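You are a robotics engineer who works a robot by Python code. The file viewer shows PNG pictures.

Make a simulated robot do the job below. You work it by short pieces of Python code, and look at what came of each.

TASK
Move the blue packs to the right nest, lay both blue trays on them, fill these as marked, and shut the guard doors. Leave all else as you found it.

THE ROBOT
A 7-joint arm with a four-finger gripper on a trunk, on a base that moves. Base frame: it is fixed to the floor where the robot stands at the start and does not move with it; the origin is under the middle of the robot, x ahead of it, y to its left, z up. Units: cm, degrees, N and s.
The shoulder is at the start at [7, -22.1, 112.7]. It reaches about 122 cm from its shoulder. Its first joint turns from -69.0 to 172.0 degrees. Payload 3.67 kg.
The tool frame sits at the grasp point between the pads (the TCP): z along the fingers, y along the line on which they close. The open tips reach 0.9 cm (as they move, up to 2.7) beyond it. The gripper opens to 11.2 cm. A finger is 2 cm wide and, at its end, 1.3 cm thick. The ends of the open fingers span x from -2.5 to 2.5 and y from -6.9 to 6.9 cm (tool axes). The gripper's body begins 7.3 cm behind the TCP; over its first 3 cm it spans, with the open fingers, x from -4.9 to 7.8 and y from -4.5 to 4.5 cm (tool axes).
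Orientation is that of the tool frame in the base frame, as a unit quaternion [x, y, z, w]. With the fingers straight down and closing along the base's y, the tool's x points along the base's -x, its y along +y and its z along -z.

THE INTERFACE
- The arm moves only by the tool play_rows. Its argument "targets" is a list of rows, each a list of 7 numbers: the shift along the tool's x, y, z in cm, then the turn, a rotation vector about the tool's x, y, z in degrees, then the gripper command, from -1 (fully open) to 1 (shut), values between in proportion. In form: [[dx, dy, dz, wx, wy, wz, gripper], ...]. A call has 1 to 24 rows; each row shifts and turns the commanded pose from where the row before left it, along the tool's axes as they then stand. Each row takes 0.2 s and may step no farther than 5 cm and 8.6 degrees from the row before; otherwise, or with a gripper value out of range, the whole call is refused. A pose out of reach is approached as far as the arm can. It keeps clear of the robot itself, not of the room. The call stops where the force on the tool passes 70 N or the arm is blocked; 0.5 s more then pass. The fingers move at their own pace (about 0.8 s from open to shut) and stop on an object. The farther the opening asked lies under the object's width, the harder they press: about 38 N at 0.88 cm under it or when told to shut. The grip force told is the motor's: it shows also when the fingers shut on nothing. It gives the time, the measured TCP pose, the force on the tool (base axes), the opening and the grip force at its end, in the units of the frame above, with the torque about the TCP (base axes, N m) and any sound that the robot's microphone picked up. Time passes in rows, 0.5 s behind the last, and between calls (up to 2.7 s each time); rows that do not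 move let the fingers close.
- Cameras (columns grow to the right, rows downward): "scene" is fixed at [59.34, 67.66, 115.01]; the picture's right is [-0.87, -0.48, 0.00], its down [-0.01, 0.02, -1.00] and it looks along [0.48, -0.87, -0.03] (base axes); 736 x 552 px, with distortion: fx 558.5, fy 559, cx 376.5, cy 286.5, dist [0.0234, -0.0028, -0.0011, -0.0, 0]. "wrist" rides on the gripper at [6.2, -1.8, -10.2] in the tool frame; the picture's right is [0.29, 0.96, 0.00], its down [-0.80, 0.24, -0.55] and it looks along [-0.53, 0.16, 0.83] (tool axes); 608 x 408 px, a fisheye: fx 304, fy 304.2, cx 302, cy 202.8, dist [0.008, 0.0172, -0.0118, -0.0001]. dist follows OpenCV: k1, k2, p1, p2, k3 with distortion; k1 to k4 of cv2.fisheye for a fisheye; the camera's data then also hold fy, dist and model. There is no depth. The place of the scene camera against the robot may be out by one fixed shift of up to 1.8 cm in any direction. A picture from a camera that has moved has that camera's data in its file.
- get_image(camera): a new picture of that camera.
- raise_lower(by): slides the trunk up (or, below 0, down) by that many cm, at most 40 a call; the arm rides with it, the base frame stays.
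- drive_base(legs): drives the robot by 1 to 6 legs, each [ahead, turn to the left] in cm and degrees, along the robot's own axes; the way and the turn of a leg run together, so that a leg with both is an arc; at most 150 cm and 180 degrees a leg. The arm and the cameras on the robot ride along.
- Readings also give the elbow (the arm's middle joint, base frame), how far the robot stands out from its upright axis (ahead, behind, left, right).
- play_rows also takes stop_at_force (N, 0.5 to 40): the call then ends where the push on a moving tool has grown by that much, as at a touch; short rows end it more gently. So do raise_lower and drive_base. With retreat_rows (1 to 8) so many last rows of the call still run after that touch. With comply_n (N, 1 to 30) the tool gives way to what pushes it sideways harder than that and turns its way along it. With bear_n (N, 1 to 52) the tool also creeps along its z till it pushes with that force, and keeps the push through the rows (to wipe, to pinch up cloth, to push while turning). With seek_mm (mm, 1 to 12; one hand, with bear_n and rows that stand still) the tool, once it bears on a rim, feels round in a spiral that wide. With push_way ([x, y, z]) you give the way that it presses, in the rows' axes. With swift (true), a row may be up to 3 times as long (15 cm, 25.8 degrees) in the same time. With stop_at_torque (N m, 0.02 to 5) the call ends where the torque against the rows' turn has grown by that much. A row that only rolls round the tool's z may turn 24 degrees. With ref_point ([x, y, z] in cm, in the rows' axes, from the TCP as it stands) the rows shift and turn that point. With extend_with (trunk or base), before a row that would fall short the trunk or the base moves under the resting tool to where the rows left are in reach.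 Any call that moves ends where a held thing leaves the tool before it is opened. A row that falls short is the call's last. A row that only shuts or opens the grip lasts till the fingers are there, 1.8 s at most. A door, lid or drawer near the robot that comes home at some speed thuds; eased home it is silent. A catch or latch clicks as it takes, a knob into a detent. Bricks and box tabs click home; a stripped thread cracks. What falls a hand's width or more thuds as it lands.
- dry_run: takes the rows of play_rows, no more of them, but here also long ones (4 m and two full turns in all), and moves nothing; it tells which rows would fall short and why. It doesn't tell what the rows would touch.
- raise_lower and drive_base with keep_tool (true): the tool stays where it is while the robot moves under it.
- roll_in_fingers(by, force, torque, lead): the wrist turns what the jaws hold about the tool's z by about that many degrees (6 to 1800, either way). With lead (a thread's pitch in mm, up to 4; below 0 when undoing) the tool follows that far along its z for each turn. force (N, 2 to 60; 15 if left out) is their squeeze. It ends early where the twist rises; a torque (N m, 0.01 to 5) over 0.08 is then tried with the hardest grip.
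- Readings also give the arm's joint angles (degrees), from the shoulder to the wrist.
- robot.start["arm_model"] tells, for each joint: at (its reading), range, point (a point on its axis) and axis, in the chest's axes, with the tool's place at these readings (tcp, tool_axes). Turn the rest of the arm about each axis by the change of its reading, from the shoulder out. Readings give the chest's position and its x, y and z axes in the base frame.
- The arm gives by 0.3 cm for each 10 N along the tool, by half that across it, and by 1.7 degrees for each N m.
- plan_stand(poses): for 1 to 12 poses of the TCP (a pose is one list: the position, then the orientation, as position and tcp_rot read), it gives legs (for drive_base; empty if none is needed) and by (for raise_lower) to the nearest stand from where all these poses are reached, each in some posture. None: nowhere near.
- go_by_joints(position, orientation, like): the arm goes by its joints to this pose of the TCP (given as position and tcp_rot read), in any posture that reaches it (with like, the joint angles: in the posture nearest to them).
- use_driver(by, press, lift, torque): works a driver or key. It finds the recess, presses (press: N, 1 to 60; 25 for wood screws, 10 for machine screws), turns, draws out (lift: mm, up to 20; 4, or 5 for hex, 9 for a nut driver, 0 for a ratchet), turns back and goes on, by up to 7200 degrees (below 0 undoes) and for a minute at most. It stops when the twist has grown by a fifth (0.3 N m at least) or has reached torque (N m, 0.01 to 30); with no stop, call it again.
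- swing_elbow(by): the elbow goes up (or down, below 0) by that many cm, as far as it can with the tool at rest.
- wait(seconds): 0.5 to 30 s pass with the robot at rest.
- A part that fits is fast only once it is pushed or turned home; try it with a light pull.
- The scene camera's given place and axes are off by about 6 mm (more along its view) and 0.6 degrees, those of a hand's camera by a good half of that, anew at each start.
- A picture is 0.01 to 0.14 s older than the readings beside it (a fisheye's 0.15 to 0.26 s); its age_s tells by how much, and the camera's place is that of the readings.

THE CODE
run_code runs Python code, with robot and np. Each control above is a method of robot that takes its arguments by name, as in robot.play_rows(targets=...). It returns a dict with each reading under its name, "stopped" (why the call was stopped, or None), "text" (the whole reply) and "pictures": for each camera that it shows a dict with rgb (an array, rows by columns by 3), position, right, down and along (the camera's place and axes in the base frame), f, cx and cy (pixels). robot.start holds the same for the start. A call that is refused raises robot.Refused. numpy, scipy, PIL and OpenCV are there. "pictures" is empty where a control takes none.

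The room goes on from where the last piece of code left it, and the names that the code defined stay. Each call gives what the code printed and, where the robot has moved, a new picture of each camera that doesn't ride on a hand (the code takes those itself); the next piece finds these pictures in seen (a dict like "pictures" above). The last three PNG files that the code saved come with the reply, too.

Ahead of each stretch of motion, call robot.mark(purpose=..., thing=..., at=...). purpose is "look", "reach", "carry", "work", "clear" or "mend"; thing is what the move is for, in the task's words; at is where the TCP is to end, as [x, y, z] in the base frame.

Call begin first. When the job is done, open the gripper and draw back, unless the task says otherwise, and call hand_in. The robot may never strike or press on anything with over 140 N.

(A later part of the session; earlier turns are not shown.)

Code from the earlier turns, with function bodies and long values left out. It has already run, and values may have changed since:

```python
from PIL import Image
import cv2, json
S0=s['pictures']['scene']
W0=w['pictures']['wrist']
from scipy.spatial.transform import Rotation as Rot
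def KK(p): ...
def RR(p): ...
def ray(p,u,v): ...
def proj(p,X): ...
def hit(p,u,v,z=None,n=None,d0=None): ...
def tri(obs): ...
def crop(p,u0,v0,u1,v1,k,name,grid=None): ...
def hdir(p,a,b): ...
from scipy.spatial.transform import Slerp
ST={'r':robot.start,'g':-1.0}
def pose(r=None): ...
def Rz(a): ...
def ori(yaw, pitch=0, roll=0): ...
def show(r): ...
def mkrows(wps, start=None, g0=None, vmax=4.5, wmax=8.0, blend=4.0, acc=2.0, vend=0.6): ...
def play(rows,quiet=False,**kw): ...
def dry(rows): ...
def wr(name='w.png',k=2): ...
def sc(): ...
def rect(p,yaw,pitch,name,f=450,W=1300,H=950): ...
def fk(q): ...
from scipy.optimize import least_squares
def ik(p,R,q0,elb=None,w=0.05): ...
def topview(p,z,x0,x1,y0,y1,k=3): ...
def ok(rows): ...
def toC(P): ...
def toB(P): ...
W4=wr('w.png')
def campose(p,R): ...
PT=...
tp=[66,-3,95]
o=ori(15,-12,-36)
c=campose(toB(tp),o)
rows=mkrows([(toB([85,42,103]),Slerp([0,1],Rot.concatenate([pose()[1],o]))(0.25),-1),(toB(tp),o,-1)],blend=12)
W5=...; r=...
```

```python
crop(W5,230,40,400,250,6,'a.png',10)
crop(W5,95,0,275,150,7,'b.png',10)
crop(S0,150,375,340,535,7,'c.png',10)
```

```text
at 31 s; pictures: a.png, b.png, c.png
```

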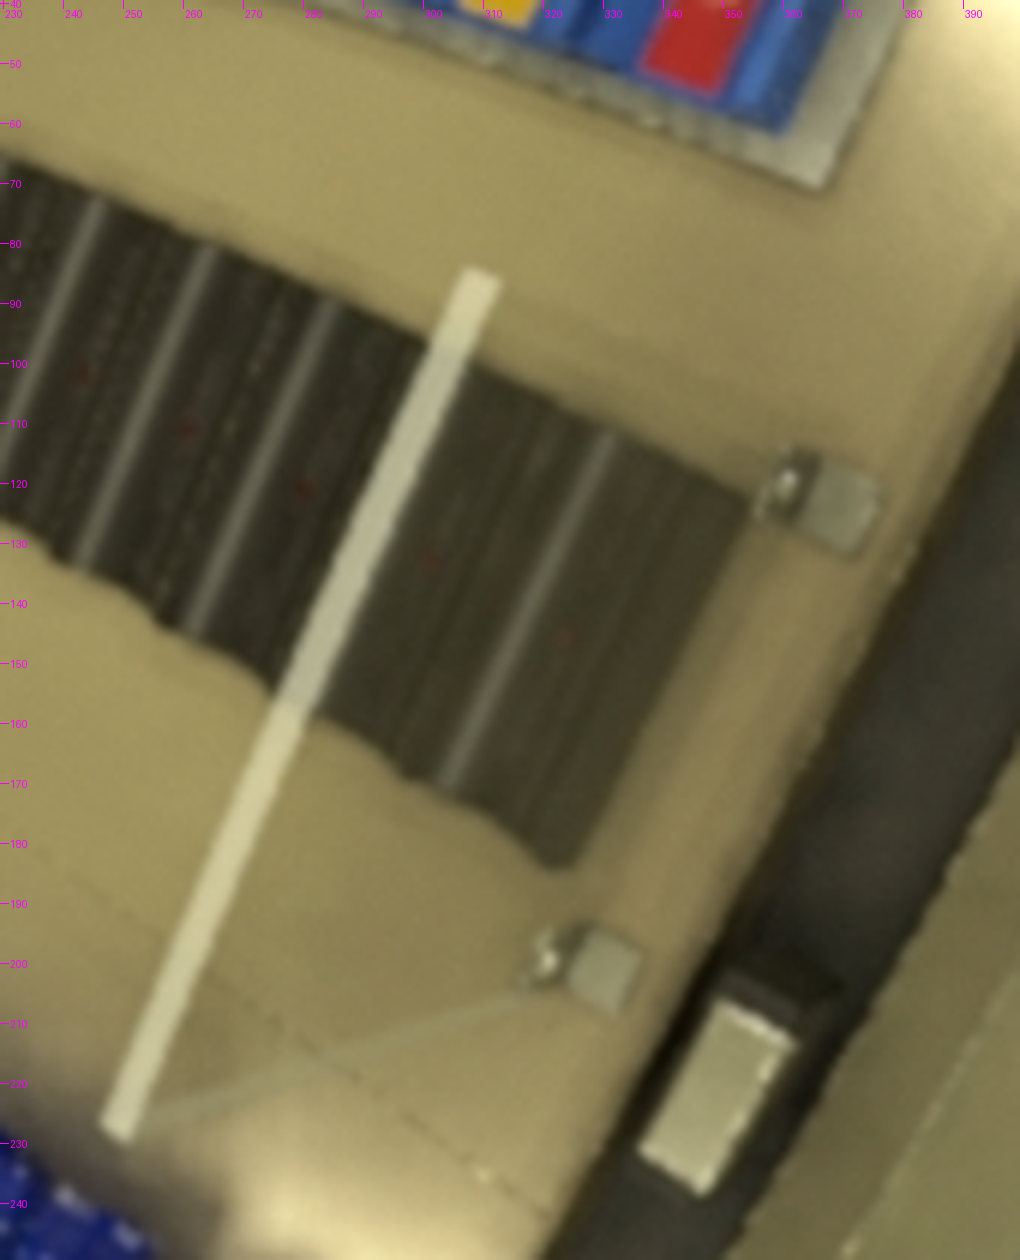

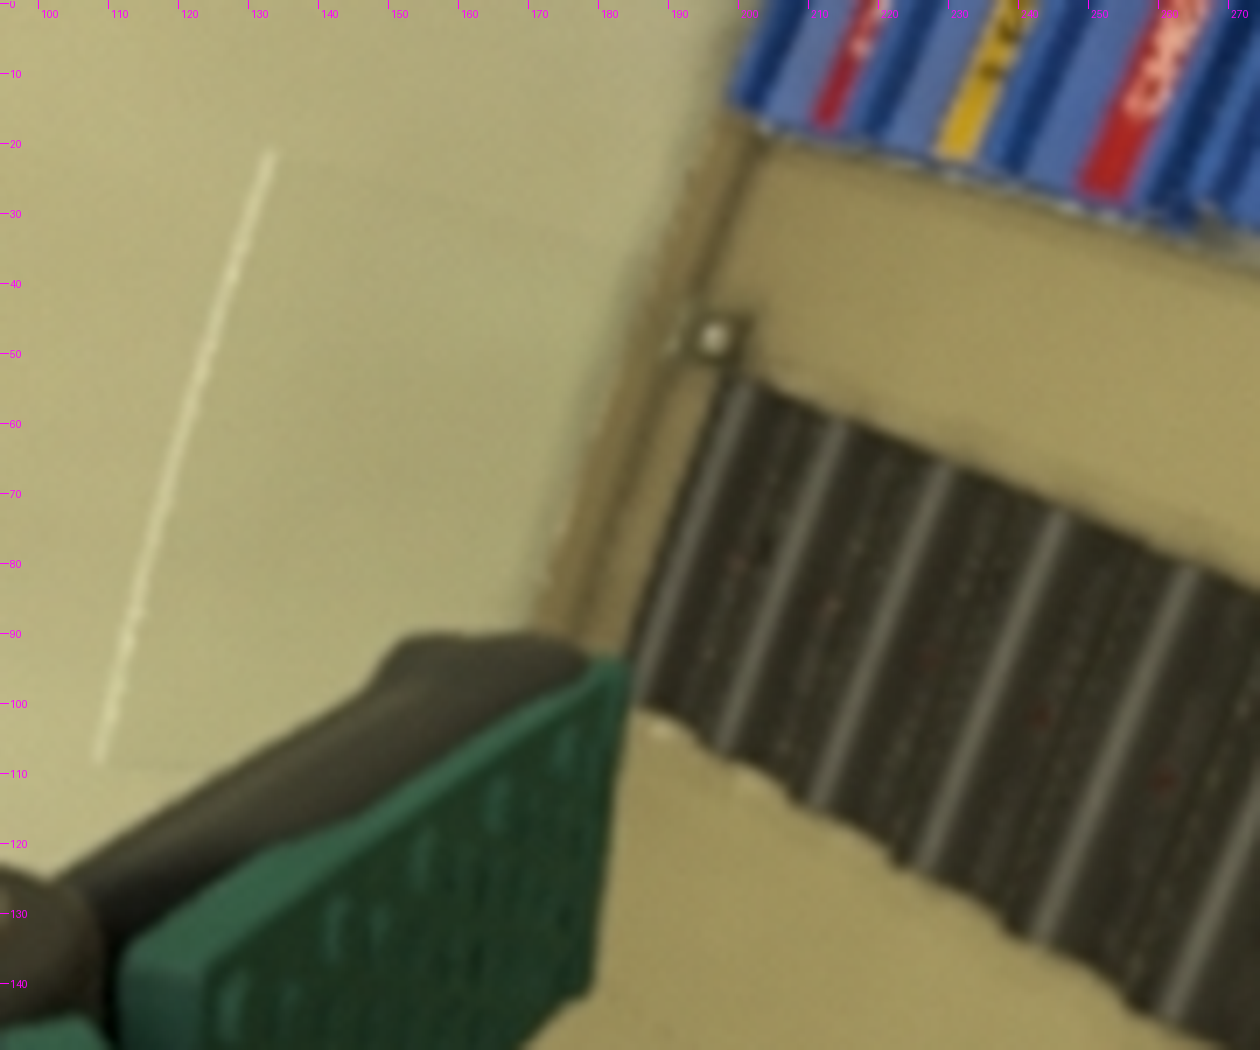

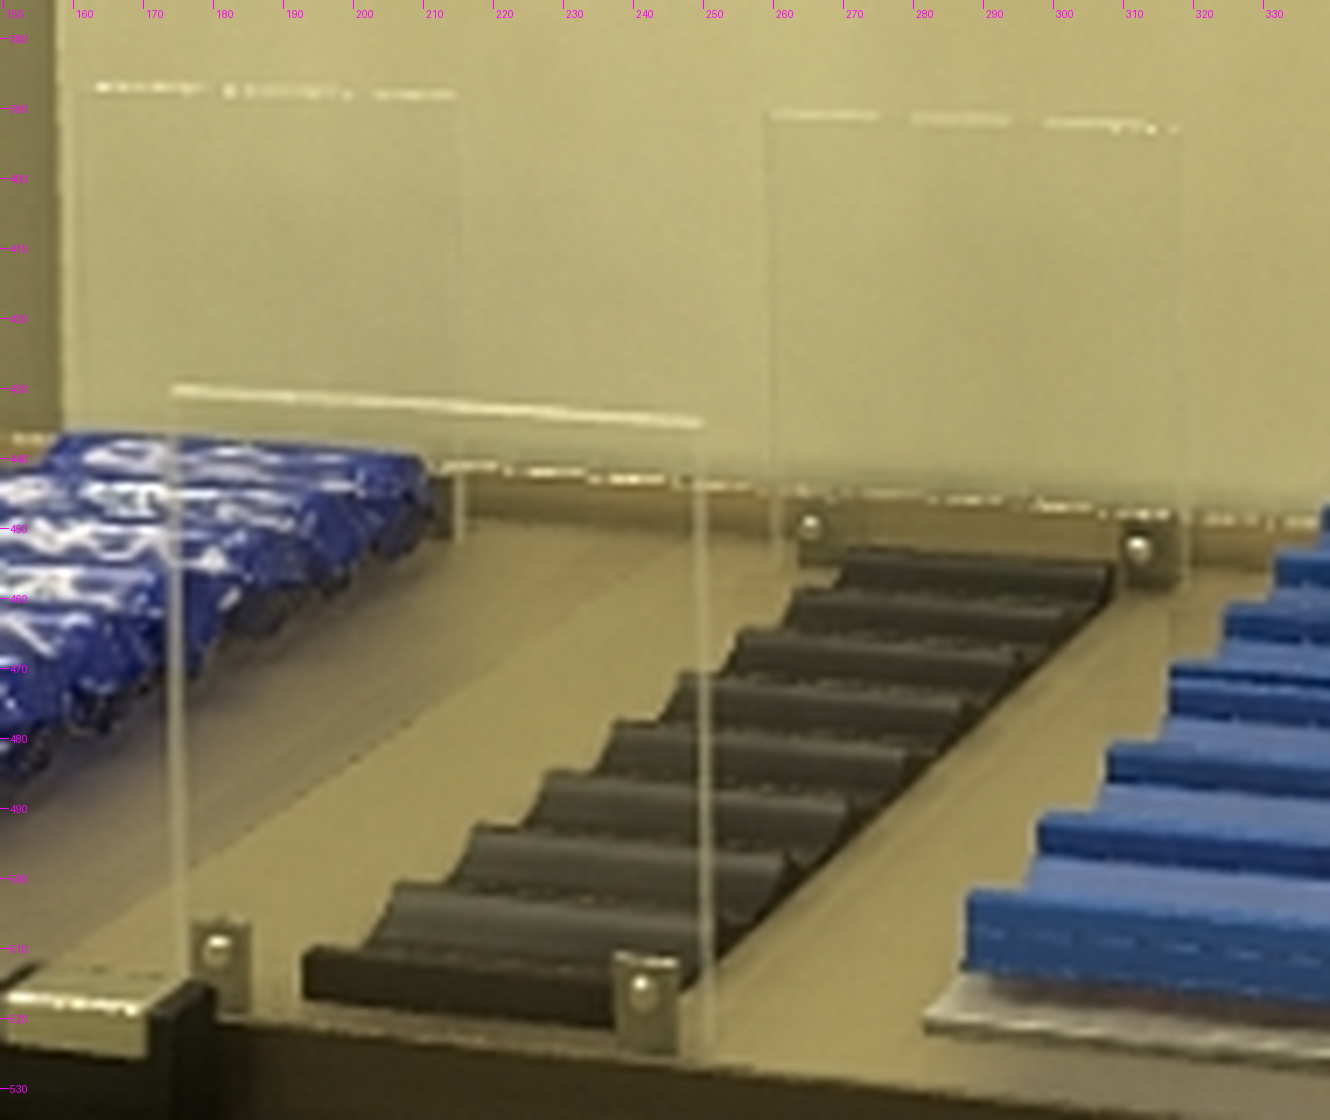

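```python
pairs={'boltFR':((360.8,120),(241.5,515.7)),'boltFL':((320.6,199.7),(180.6,509.6)),'boltBR':((196.4,47.5),(312,452.6)),
'plateFR':((310,85),(249.8,435)),'plateFL':((248.7,229),(174.5,430)),'plateBR':((133.3,21),(318.5,392.8)),'plateBL':((108.6,108.6),(259.5,390.7)),
'nestFL':((323,184.5),(192.8,510.3)),'nestBR':((197.5,52.5),(308.5,455.3)),'padFL':((366,70.5),(281.5,520)),'trayFL':((358,61),(287.7,502)),'trayBL':((198.5,14),(338.5,446.7)),
'catchFL':((346.3,238.3),(150,517.5)),'catchFR':((361.8,213.5),(170,519.5))}
for k,(a,b) in pairs.items():
    X,e=tri([(W5,*a),(S0,*b)]); print(k,toC(X),e)
dots=[(323.6,145.6),(301.4,132.6),(280.3,121),(260.8,111),(243.2,101.6),(227.3,93.6),(213,86),(200,80)]
for z in (43,44,45):
    print(z,np.array([toC(hit(W5,*d,z=z))[:2] for d in dots]).T)
```

```text
boltFR [ 64.59 -19.72  44.77] [0.26, 0.26]
boltFL [ 84.5  -20.12  44.31] [0.3, 0.3]
boltBR [ 64.29 -76.55  45.25] [0.46, 0.46]
plateFR [ 62.29 -20.44  68.08] [0.25, 0.25]
plateFL [ 87.06 -20.83  67.65] [0.16, 0.16]
plateBR [ 61.89 -76.85  68.48] [0.3, 0.3]
plateBL [ 86.64 -77.52  67.96] [0.52, 0.52]
nestFL [ 81.26 -21.36  43.92] [0.28, 0.28]
nestBR [ 65.71 -76.58  44.09] [0.49, 0.49]
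padFL [ 54.26 -24.32  42.64] [0.24, 0.24]
trayFL [ 53.21 -25.15  47.45] [0.29, 0.29]
trayBL [ 54.26 -78.65  47.69] [0.46, 0.46]
catchFL [ 88.   -10.41  45.79] [0.12, 0.12]
catchFR [ 81.32 -10.03  46.08] [0.18, 0.18]
43 [[ 73.39  73.24  73.18  73.24  73.15  73.15  73.    73.08]
 [-25.81 -32.38 -39.09 -45.81 -52.55 -59.23 -65.94 -72.55]]
44 [[ 73.2   73.05  73.    73.05  72.97  72.97  72.83  72.91]
 [-25.38 -31.84 -38.44 -45.05 -51.69 -58.26 -64.86 -71.37]]
45 [[ 73.02  72.87  72.82  72.87  72.79  72.79  72.65  72.73]
 [-24.94 -31.29 -37.78 -44.29 -50.82 -57.29 -63.78 -70.18]]
at 31 s; pictures: none, as the robot has not moved
```

```python
for z in (36,38,40,42,44):
    print(z,toC(hit(W5,497,0,z=z)),toC(hit(W5,326,318,z=z)),'scene',toC(hit(S0,30,529.5,z=z)),toC(hit(S0,115,538.5,z=z)))
print(toC(hit(W5,570,270,z=0)),toC(hit(W5,570,270,z=10)))
```

```text
36 [23.45 -5.78 36.  ] [116.04  -5.73  36.  ] scene [132.67 -14.18  36.  ] [103.35 -15.05  36.  ]
38 [24.56 -5.57 38.  ] [114.48  -5.52  38.  ] scene [129.02 -10.63  38.  ] [100.44 -11.48  38.  ]
40 [25.67 -5.35 40.  ] [112.92  -5.3   40.  ] scene [125.37  -7.08  40.  ] [97.54 -7.91 40.  ]
42 [26.78 -5.14 42.  ] [111.36  -5.09  42.  ] scene [121.72  -3.54  42.  ] [94.63 -4.34 42.  ]
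44 [27.88 -4.93 44.  ] [109.81  -4.88  44.  ] scene [118.07   0.01  44.  ] [91.73 -0.78 44.  ]
[71.48 56.7  -0.  ] [70.57 51.47 10.  ]
at 31 s; pictures: none, as the robot has not moved
```

```python
robot.mark(purpose='reach',thing='blue packs',at=toB([108.5,-47,95]).tolist())
r=robot.drive_base(legs=[[61,0]]); ST['r']=r; show(r)
W6=wr('w.png')
print(toC([*r['robot x, y, heading'][:2],0]),toC(pose()[0]))
```

```text
t 34.5 stop None p [219.24, -68.27, 94.77] F [-0.7, 0.6, -0.6] M [0.01, -0.01, 0.0] gap 11.22 0.1 
   q [148.5, 8.0, -11.8, 123.6, -98.7, -26.9, 28.6] elb [203.41, -38.52, 154.75] base [187.12, 6.22, -31.3] out [72.5, 28.0, 30.0, 52.6] trunk [-57.6, 26.4]
[96.06 33.5   0.  ] [107.81 -46.77  94.77]
at 35 s; pictures: scene, w.png
```

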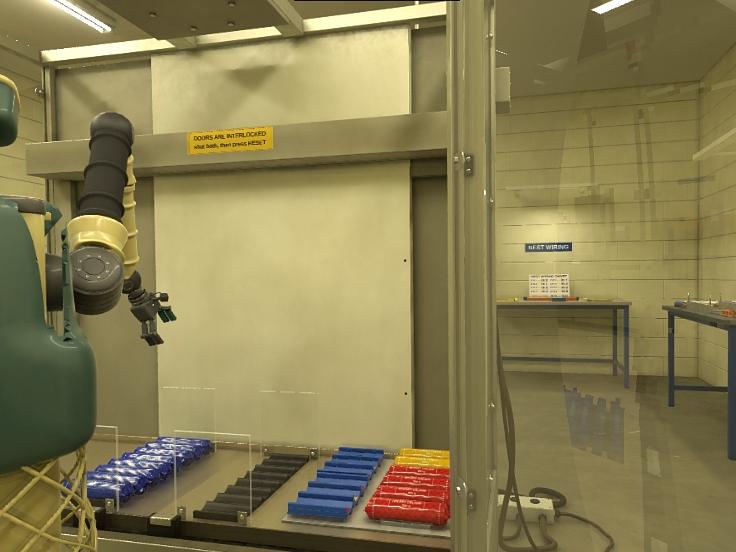

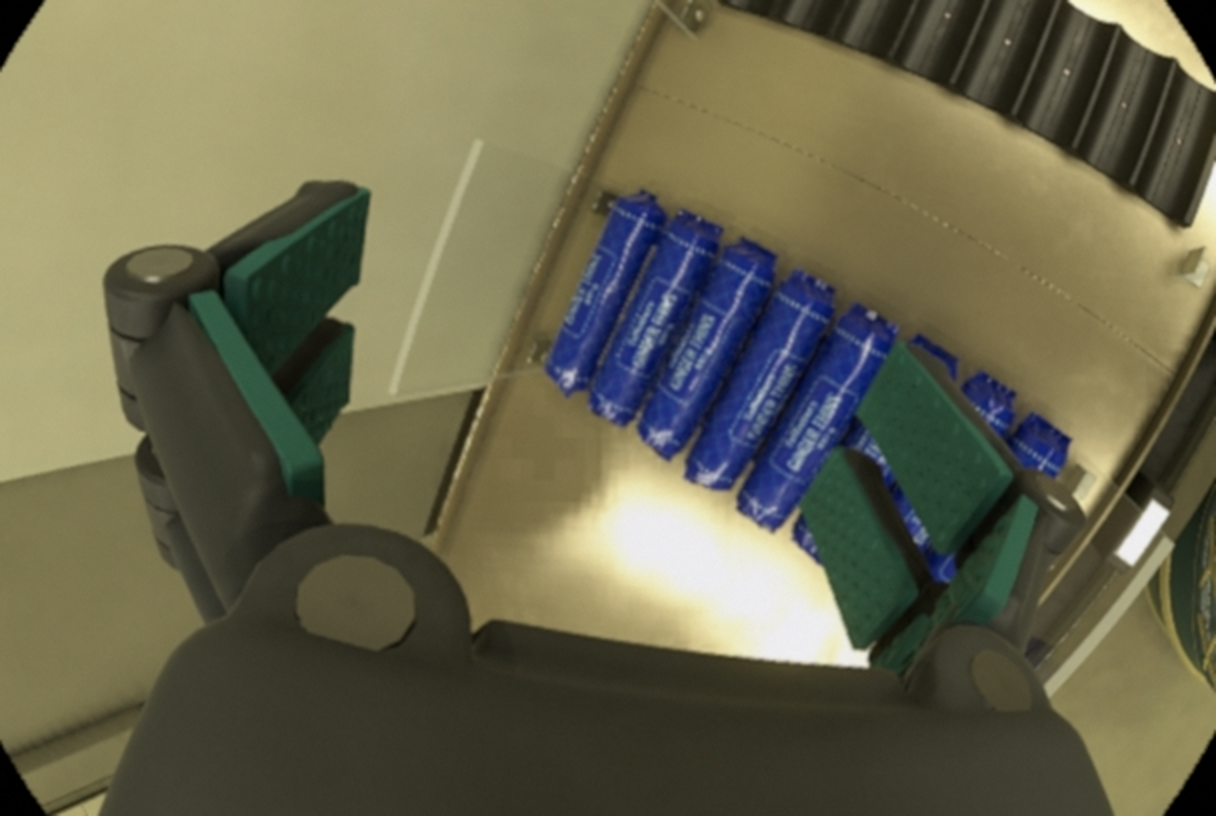

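```python
def topC(p,z,a0,a1,b0,b1,k=20,st=5,name=None):
    # picture: a grows to the LEFT (as seen from the front), b grows downward
    A=a1-np.arange(int((a1-a0)*k))/k; B=b0+np.arange(int((b1-b0)*k))/k; X,Y=np.meshgrid(A,B)
    P=toB(np.stack([X,Y,np.full_like(X,z)],-1).reshape(-1,3)); m=proj(p,P).reshape(X.shape+(2,)).astype(np.float32)
    im=cv2.remap(p['rgb'],m[...,0],m[...,1],cv2.INTER_CUBIC).copy()
    for a in range(int(np.ceil(a0/st))*st,int(a1)+1,st):
        for b in range(int(np.ceil(b0/st))*st,int(b1)+1,st):
            cv2.drawMarker(im,(int(round((a1-a)*k)),int(round((b-b0)*k))),(255,0,255),cv2.MARKER_CROSS,7)
        cv2.putText(im,str(a),(int((a1-a)*k)+2,12),0,0.45,(255,0,255))
    for b in range(int(np.ceil(b0/st))*st,int(b1)+1,st): cv2.putText(im,str(b),(0,int((b-b0)*k)-2),0,0.45,(255,0,255))
    if name: Image.fromarray(im).save(name)
    return im
topC(W6,46.5,100,135,-82,-15,18,name='a.png')
crop(W6,440,0,608,150,7,'b.png',10)
crop(W6,180,60,460,280,5,'c.png',10)
print(toC(W6['position']))
```

```text
[103.51 -41.98 105.47]
at 35 s; pictures: a.png, b.png, c.png
```

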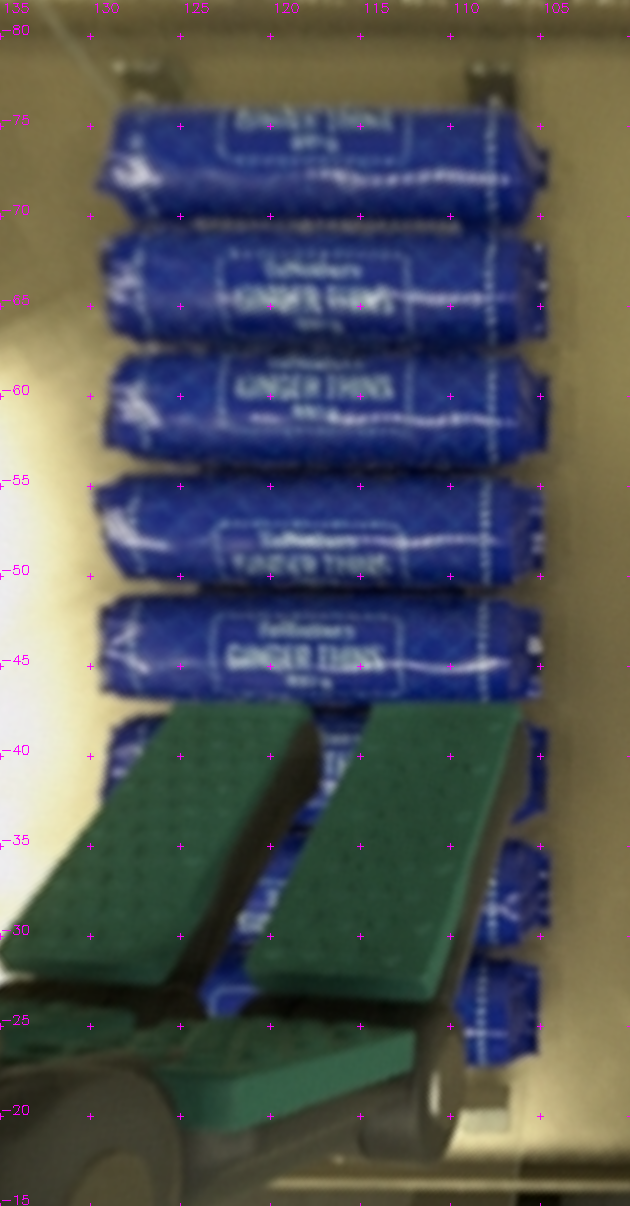

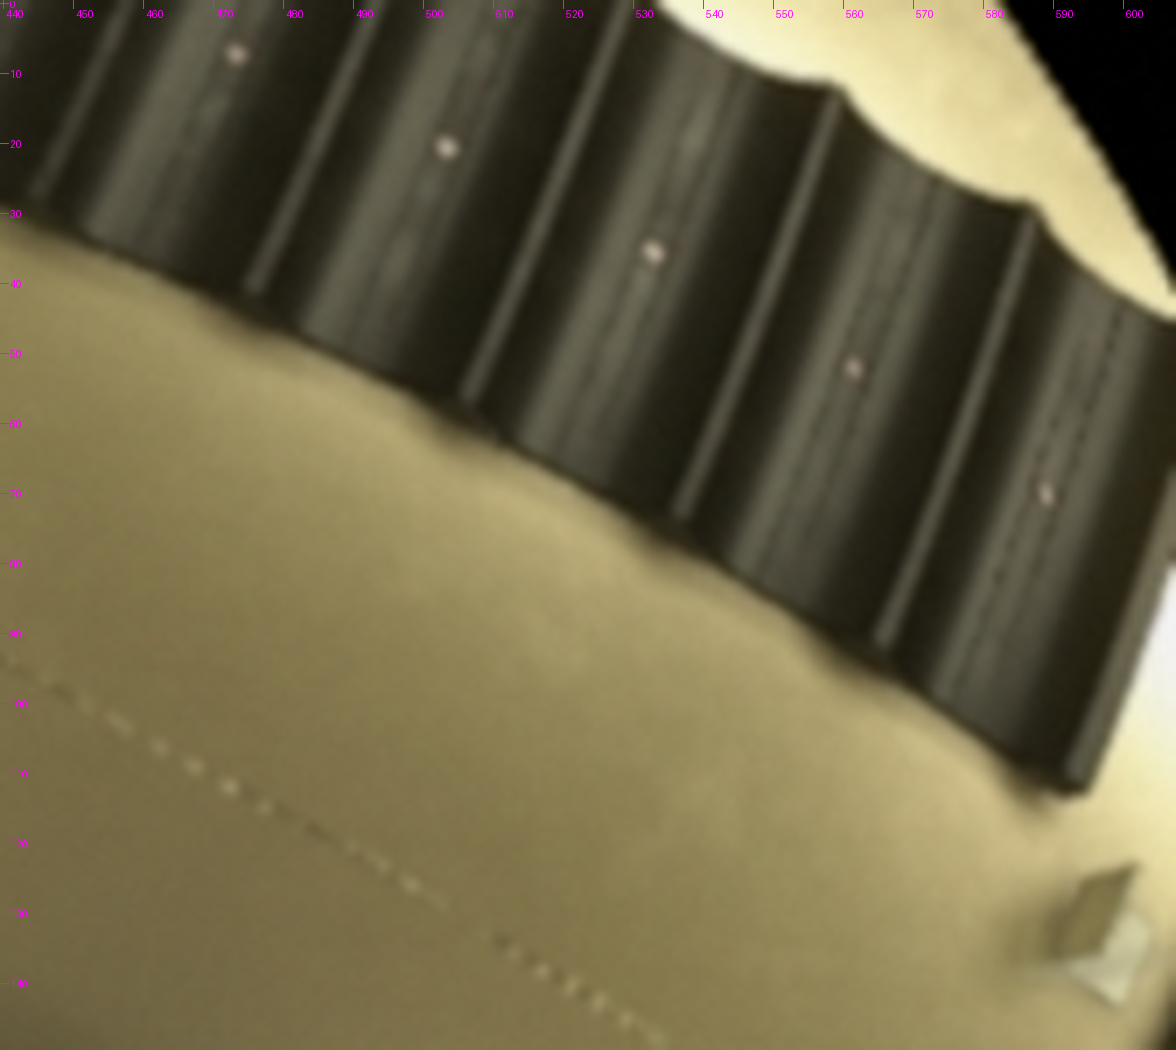

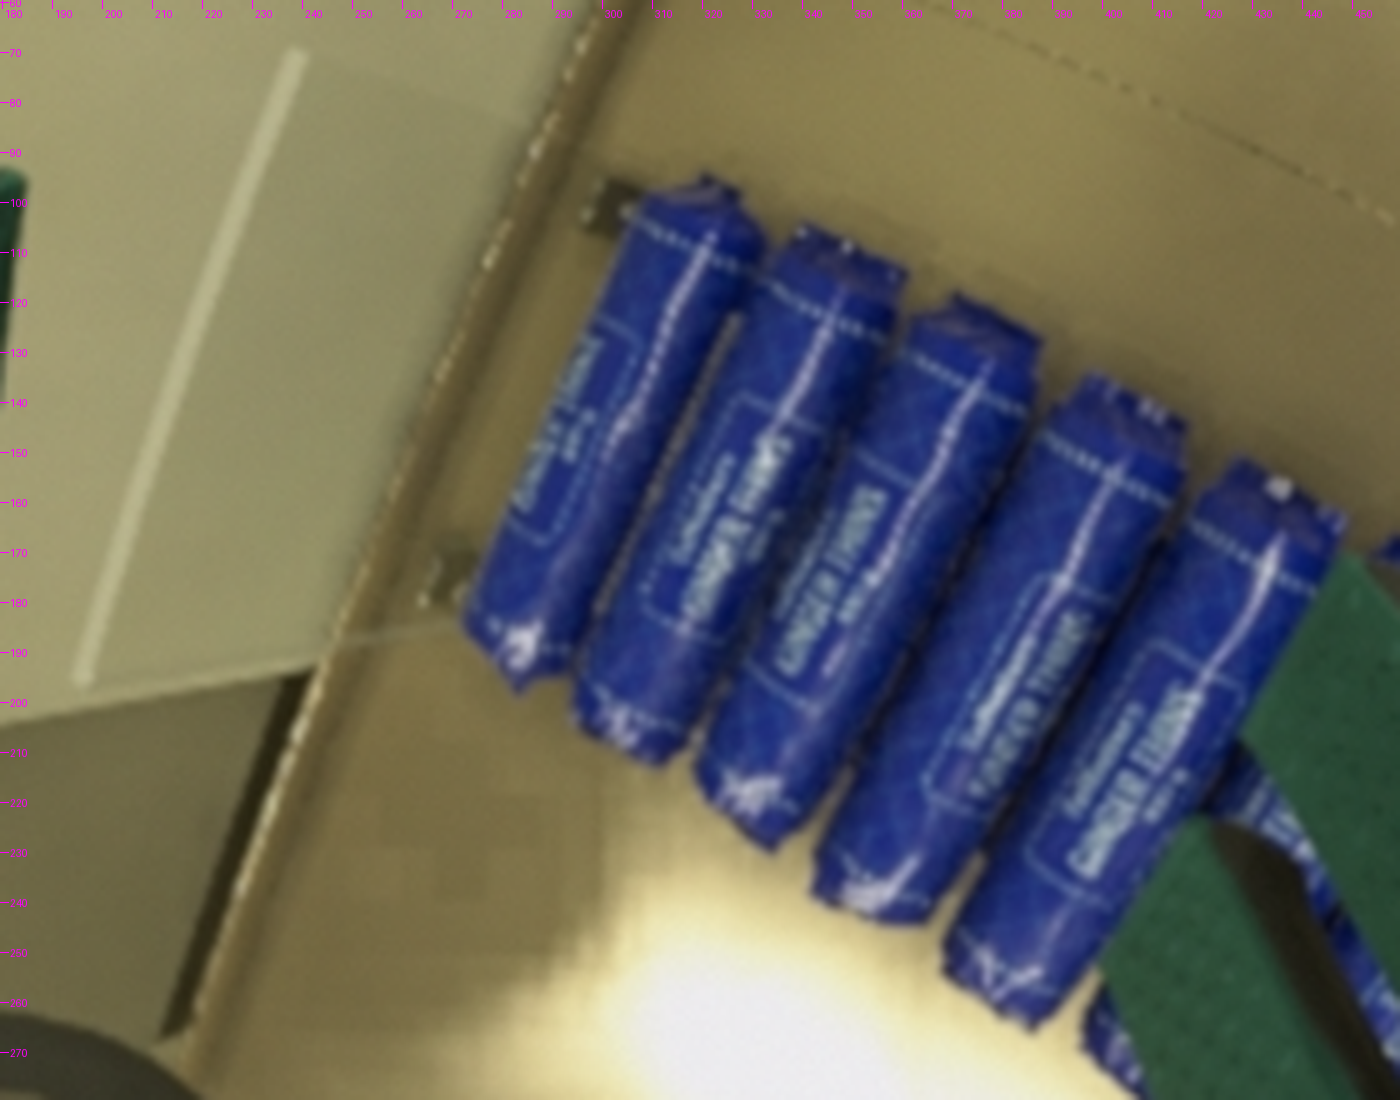

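```python
d6=[(589,70),(561.5,52),(533,35.5),(503.3,20.6),(473.3,7.3)]
for a,b in zip(dots,d6):
    X,e=tri([(W5,*a),(W6,*b)]); print(toC(X),e)
X,e=tri([(W5,323,184.5),(W6,593.5,110),(S0,192.8,510.3)]); print('nestFL',toC(X),e)
X,e=tri([(W6,239,69.5),(S0,215.5,388)]); print('L plate BR',toC(X),e)
X,e=tri([(W6,195.5,197),(S0,160.5,386.7)]); print('L plate BL',toC(X),e)
print('L plate F',toC(hit(S0,48.5,423,z=67.8)),toC(hit(S0,116.5,426.7,z=67.8)))
crop(S0,560,90,660,220,9,'a.png',10)
crop(seen['scene'],120,280,190,355,14,'b.png',10)
```

```text
[ 73.32 -25.65  43.37] [0.0, 0.0]
[ 73.18 -32.31  43.18] [0.03, 0.03]
[ 73.13 -38.94  43.24] [0.01, 0.01]
[ 73.17 -45.58  43.32] [0.02, 0.02]
[ 73.1  -52.28  43.3 ] [0.01, 0.01]
nestFL [ 81.01 -21.58  43.95] [0.09, 0.66, 0.61]
L plate BR [105.9  -77.37  68.07] [0.49, 0.49]
L plate BL [131.5  -78.49  66.91] [0.79, 0.79]
L plate F [129.62 -18.31  67.8 ] [106.19 -19.52  67.8 ]
at 35 s; pictures: a.png, b.png
```

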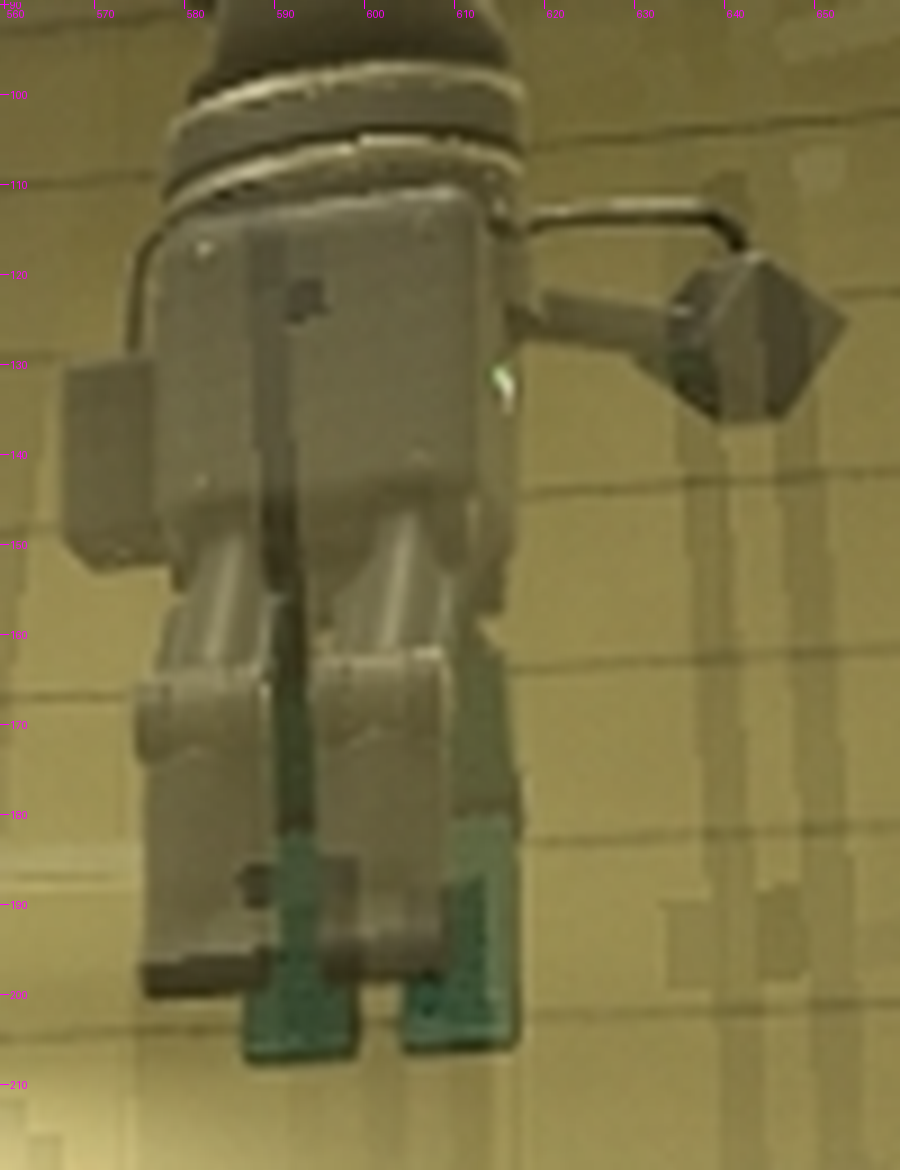

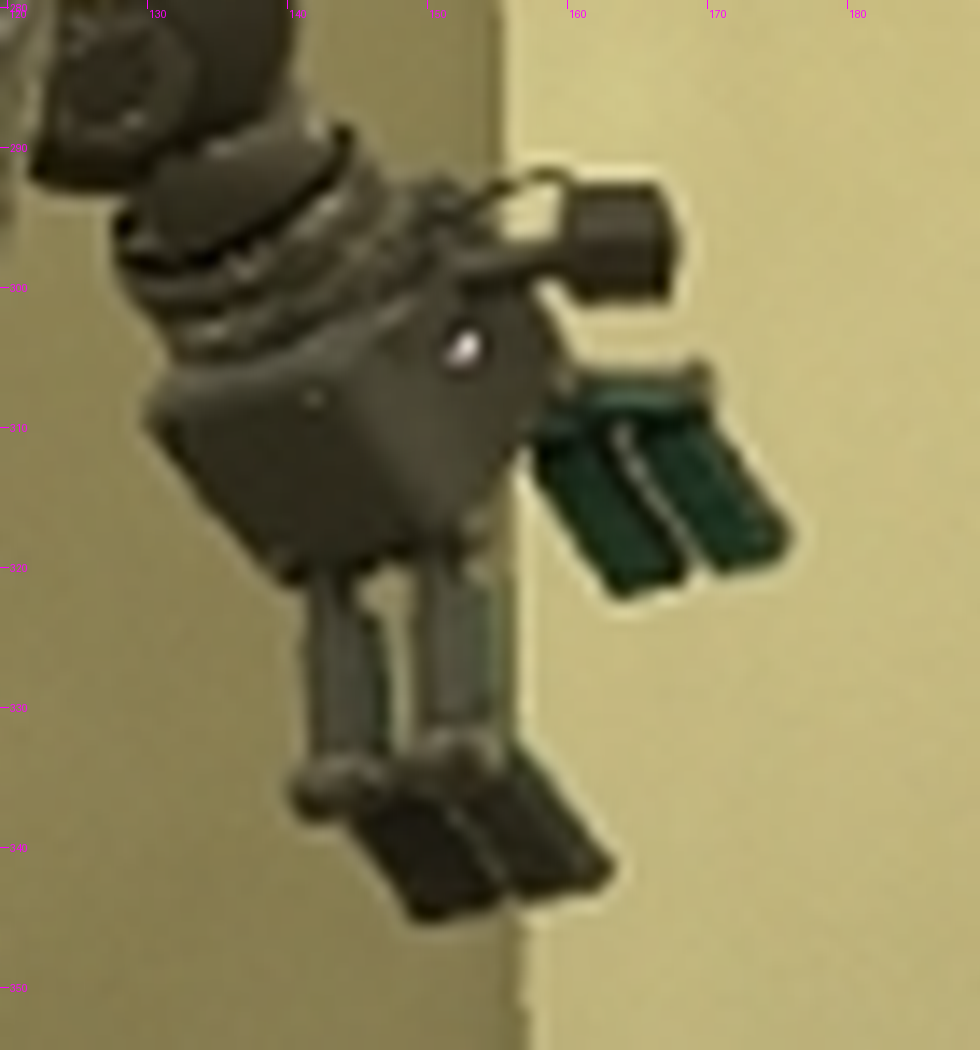

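```python
def toolcam(p,r=None):
    P,R=pose(r); c=dict(p); c['position']=R.inv().apply(p['position']-P)
    for k in ('right','down','along'): c[k]=R.inv().apply(p[k])
    return c
TC=toolcam(W6); print(TC['position'])
def sideview(c,x,name,k=60):
    ys=np.arange(-9,9,1/k); zs=np.arange(-9,4,1/k); Y,Z=np.meshgrid(ys,zs)
    m=proj(c,np.stack([np.full_like(Y,x),Y,Z],-1).reshape(-1,3)).reshape(Y.shape+(2,)).astype(np.float32)
    im=cv2.remap(c['rgb'],m[...,0],m[...,1],cv2.INTER_CUBIC).copy()
    for y in range(-8,9):
        for z in range(-8,4): cv2.drawMarker(im,(int((y+9)*k),int((z+9)*k)),(255,0,255),cv2.MARKER_CROSS,5)
        cv2.putText(im,str(y),(int((y+9)*k),12),0,0.45,(255,0,255))
    for z in range(-8,4): cv2.putText(im,str(z),(0,int((z+9)*k)),0,0.45,(255,0,255))
    Image.fromarray(im).save(name)
sideview(TC,2.5,'a.png')
crop(W6,40,80,200,260,6,'b.png',10)
```

```text
[  6.44  -1.77 -10.55]
at 35 s; pictures: a.png, b.png
```

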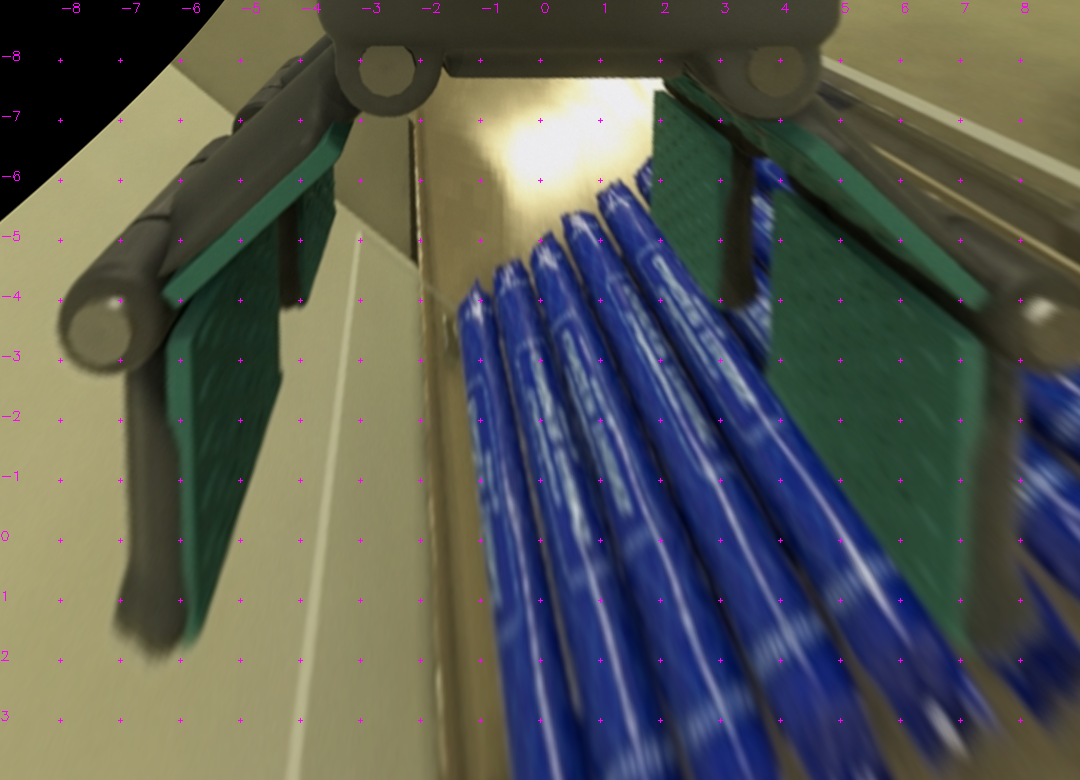

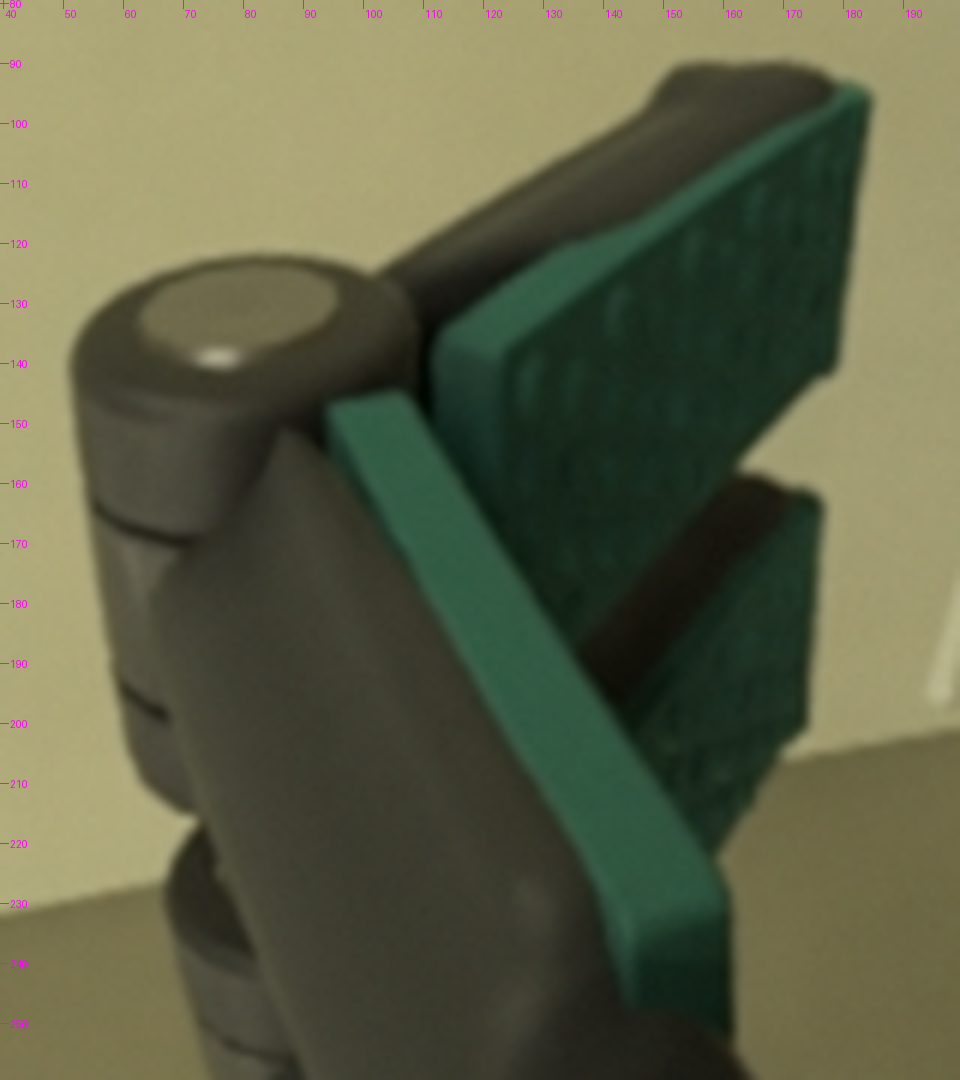

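```python
def wr(name='w.png',k=2):
    p=robot.get_image(camera='wrist')['pictures']['wrist']; p['tcp']=pose(); p['gap']=ST['r']['finger_gap']
    if name: Image.fromarray(p['rgb']).resize((608*k,408*k),Image.LANCZOS).save(name)
    return p
W6['tcp']=pose()
robot.mark(purpose='reach',thing='blue packs',at=(pose()[0]-[0,0,14]).tolist())
r=robot.raise_lower(by=-14); ST['r']=r; show(r)
W7=wr('w.png'); print(toolcam(W7)['position'],toolcam(W7)['along'],TC['along'])
crop(W7,380,160,550,340,6,'b.png',10)
topC(W7,46.5,100,135,-82,-15,18,name='a.png')
```

```text
t 36.8 stop None p [219.27, -68.25, 80.98] F [-0.4, -0.1, 0.2] M [-0.01, -0.01, 0.01] gap 11.22 0.1 
   q [148.4, 8.0, -11.8, 123.5, -98.9, -26.9, 28.9] elb [203.32, -38.71, 140.76] base [187.11, 6.23, -31.3] out [72.6, 28.0, 30.0, 52.6] trunk [-43.6, 40.4]
[  6.25  -1.84 -10.26] [-0.53  0.16  0.83] [-0.53  0.16  0.83]
at 37 s; pictures: scene, w.png, b.png, a.png
```

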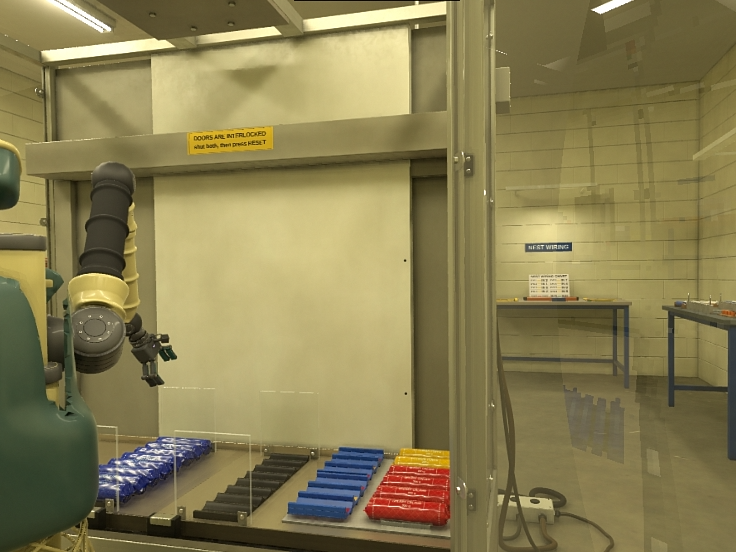

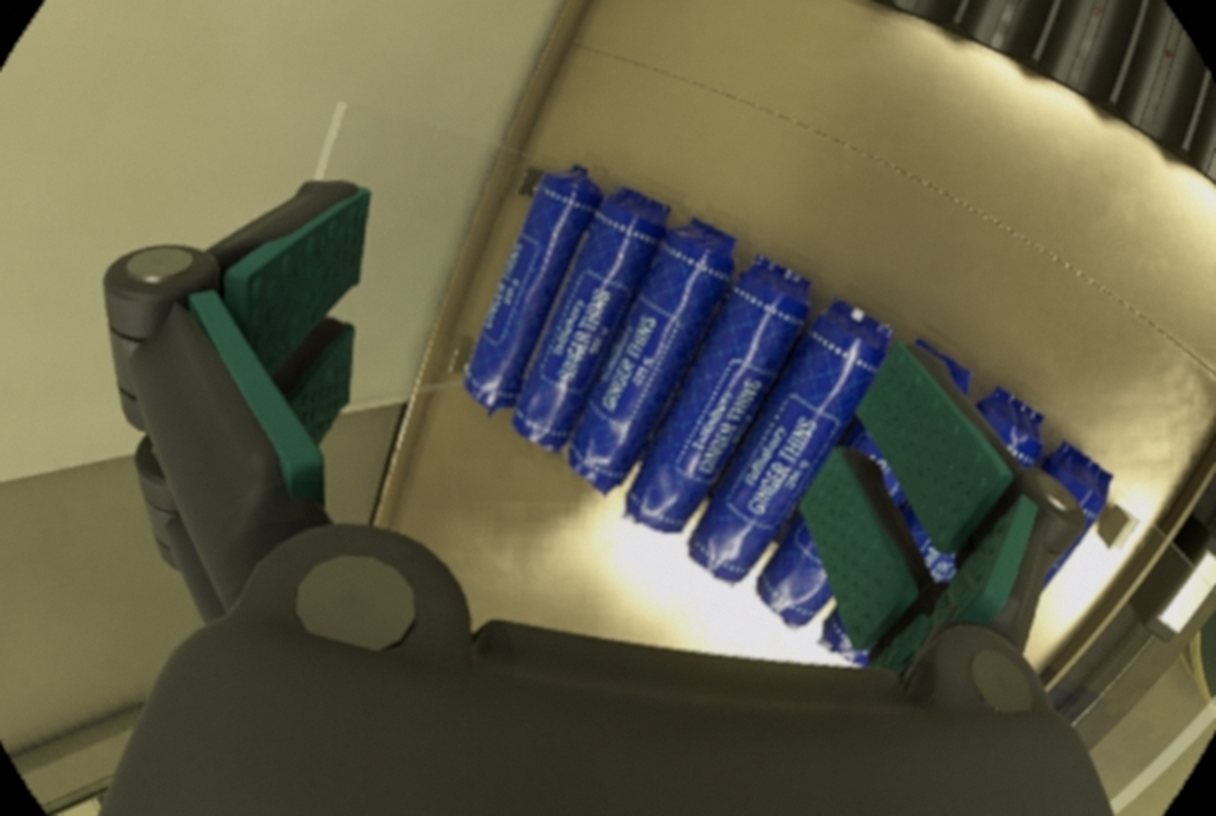

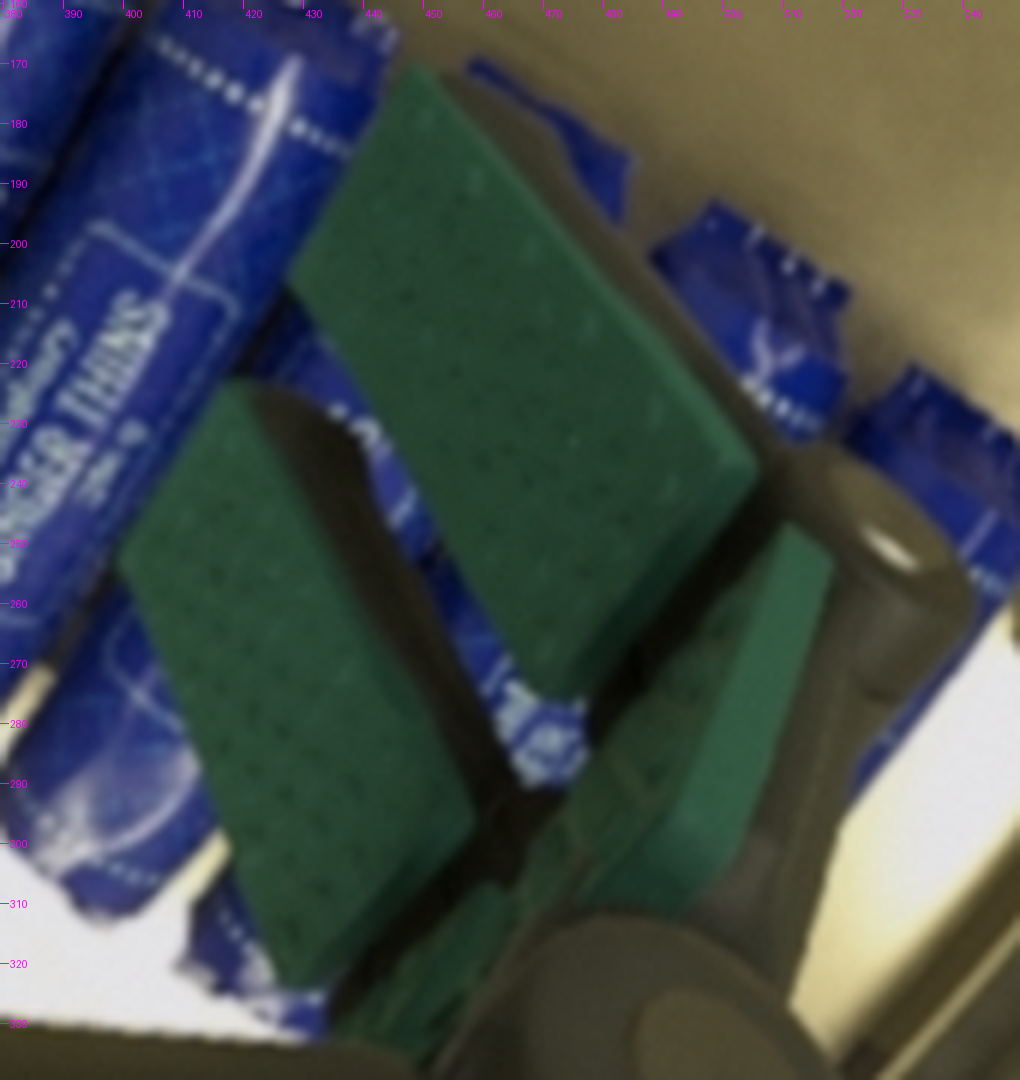

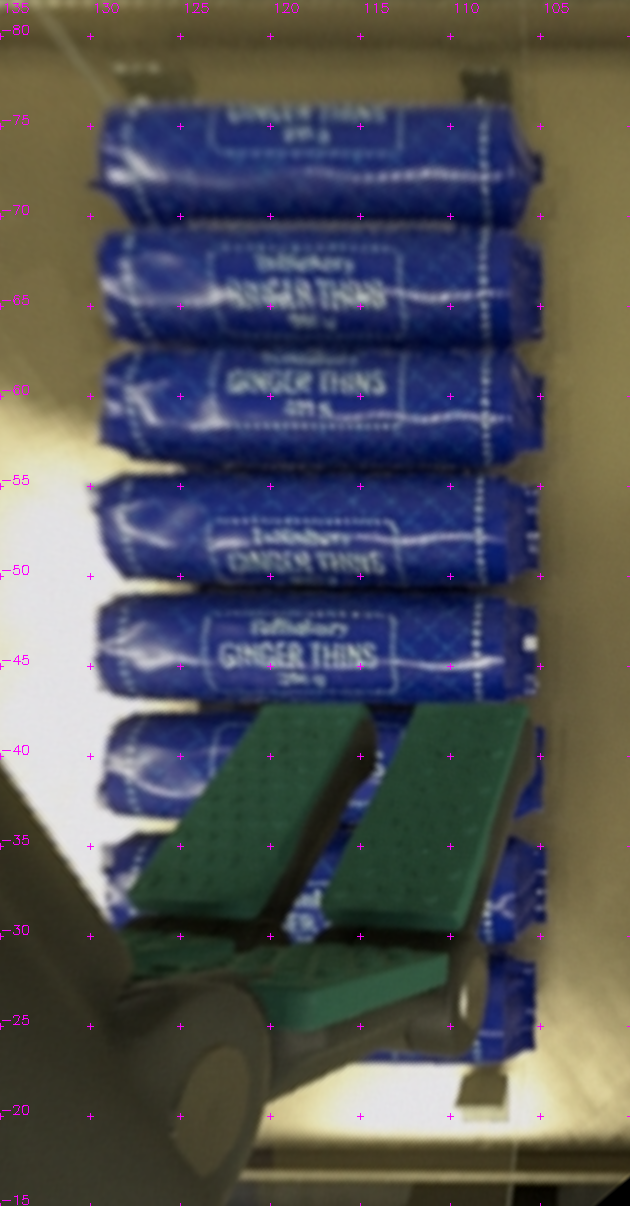

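```python
print(W6['position'],W7['position'],W7['position']-W6['position'])
NOM=dict(W7); T7=toolcam(W7); T0=toolcam(W0,robot.start)
for k in ('right','down','along'): NOM[k]=(T7[k]+TC[k]+T0[k])/3
U,_,Vt=np.linalg.svd(RR(NOM)); M=U@Vt
NOM['right'],NOM['down'],NOM['along']=M.T; NOM['position']=np.array([6.23,-1.82,-10.24])
tips=[((184.5,94.5),(1,-1,0)),((179,141.5),(1,-1,1)),((176.5,162.5),(-1,-1,1)),((174,200.5),(-1,-1,0)),((447.5,170.5),(1,1,0)),((427.7,206),(1,1,1)),((417,223),(-1,1,1)),((398.8,253),(-1,1,0))]
def adj(c,x):
    c=dict(c); D=Rot.from_rotvec(x[3:6],degrees=True); c['position']=c['position']+x[:3]
    for k in ('right','down','along'): c[k]=D.apply(c[k])
    return c
def tipres(x):
    c=adj(NOM,x); e=[]
    for uv,(sx,sy,inner) in tips:
        X=[sx*((0.5+x[6]) if inner else (2.5-x[6])),sy*5.61,0.9-x[7]]
        e+=list((proj(c,X)[0]-uv)/0.6)
    return e
s=least_squares(lambda x:tipres(x)+list(x/np.array([.3,.3,.3,.3,.3,.3,.1,.15])),np.zeros(8))
print(s.x,np.array(tipres(s.x))*0.6,np.sqrt(np.diag(np.linalg.inv(s.jac.T@s.jac))))
print(np.array(tipres(np.zeros(8)))*0.6)
CAL=s.x
```

```text
[213.85 -64.76 105.47] [214.08 -64.92  91.46] [  0.23  -0.16 -14.01]
[-0.2  -0.23  0.17  0.02 -0.08  0.14  0.01  0.04] [ 0.14  0.02 -0.22 -0.46  0.19  0.33  0.04  0.08  0.15 -0.38 -0.42  0.23  0.16  0.25 -0.12 -0.03] [0.05 0.07 0.14 0.24 0.26 0.14 0.01 0.13]
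[-4.48  2.39 -4.48  1.18 -3.85  1.   -3.76  0.28 -8.23  0.18 -8.53  0.75 -7.47  0.21 -7.39 -0.12]
at 37 s; pictures: none, as the robot has not moved
```

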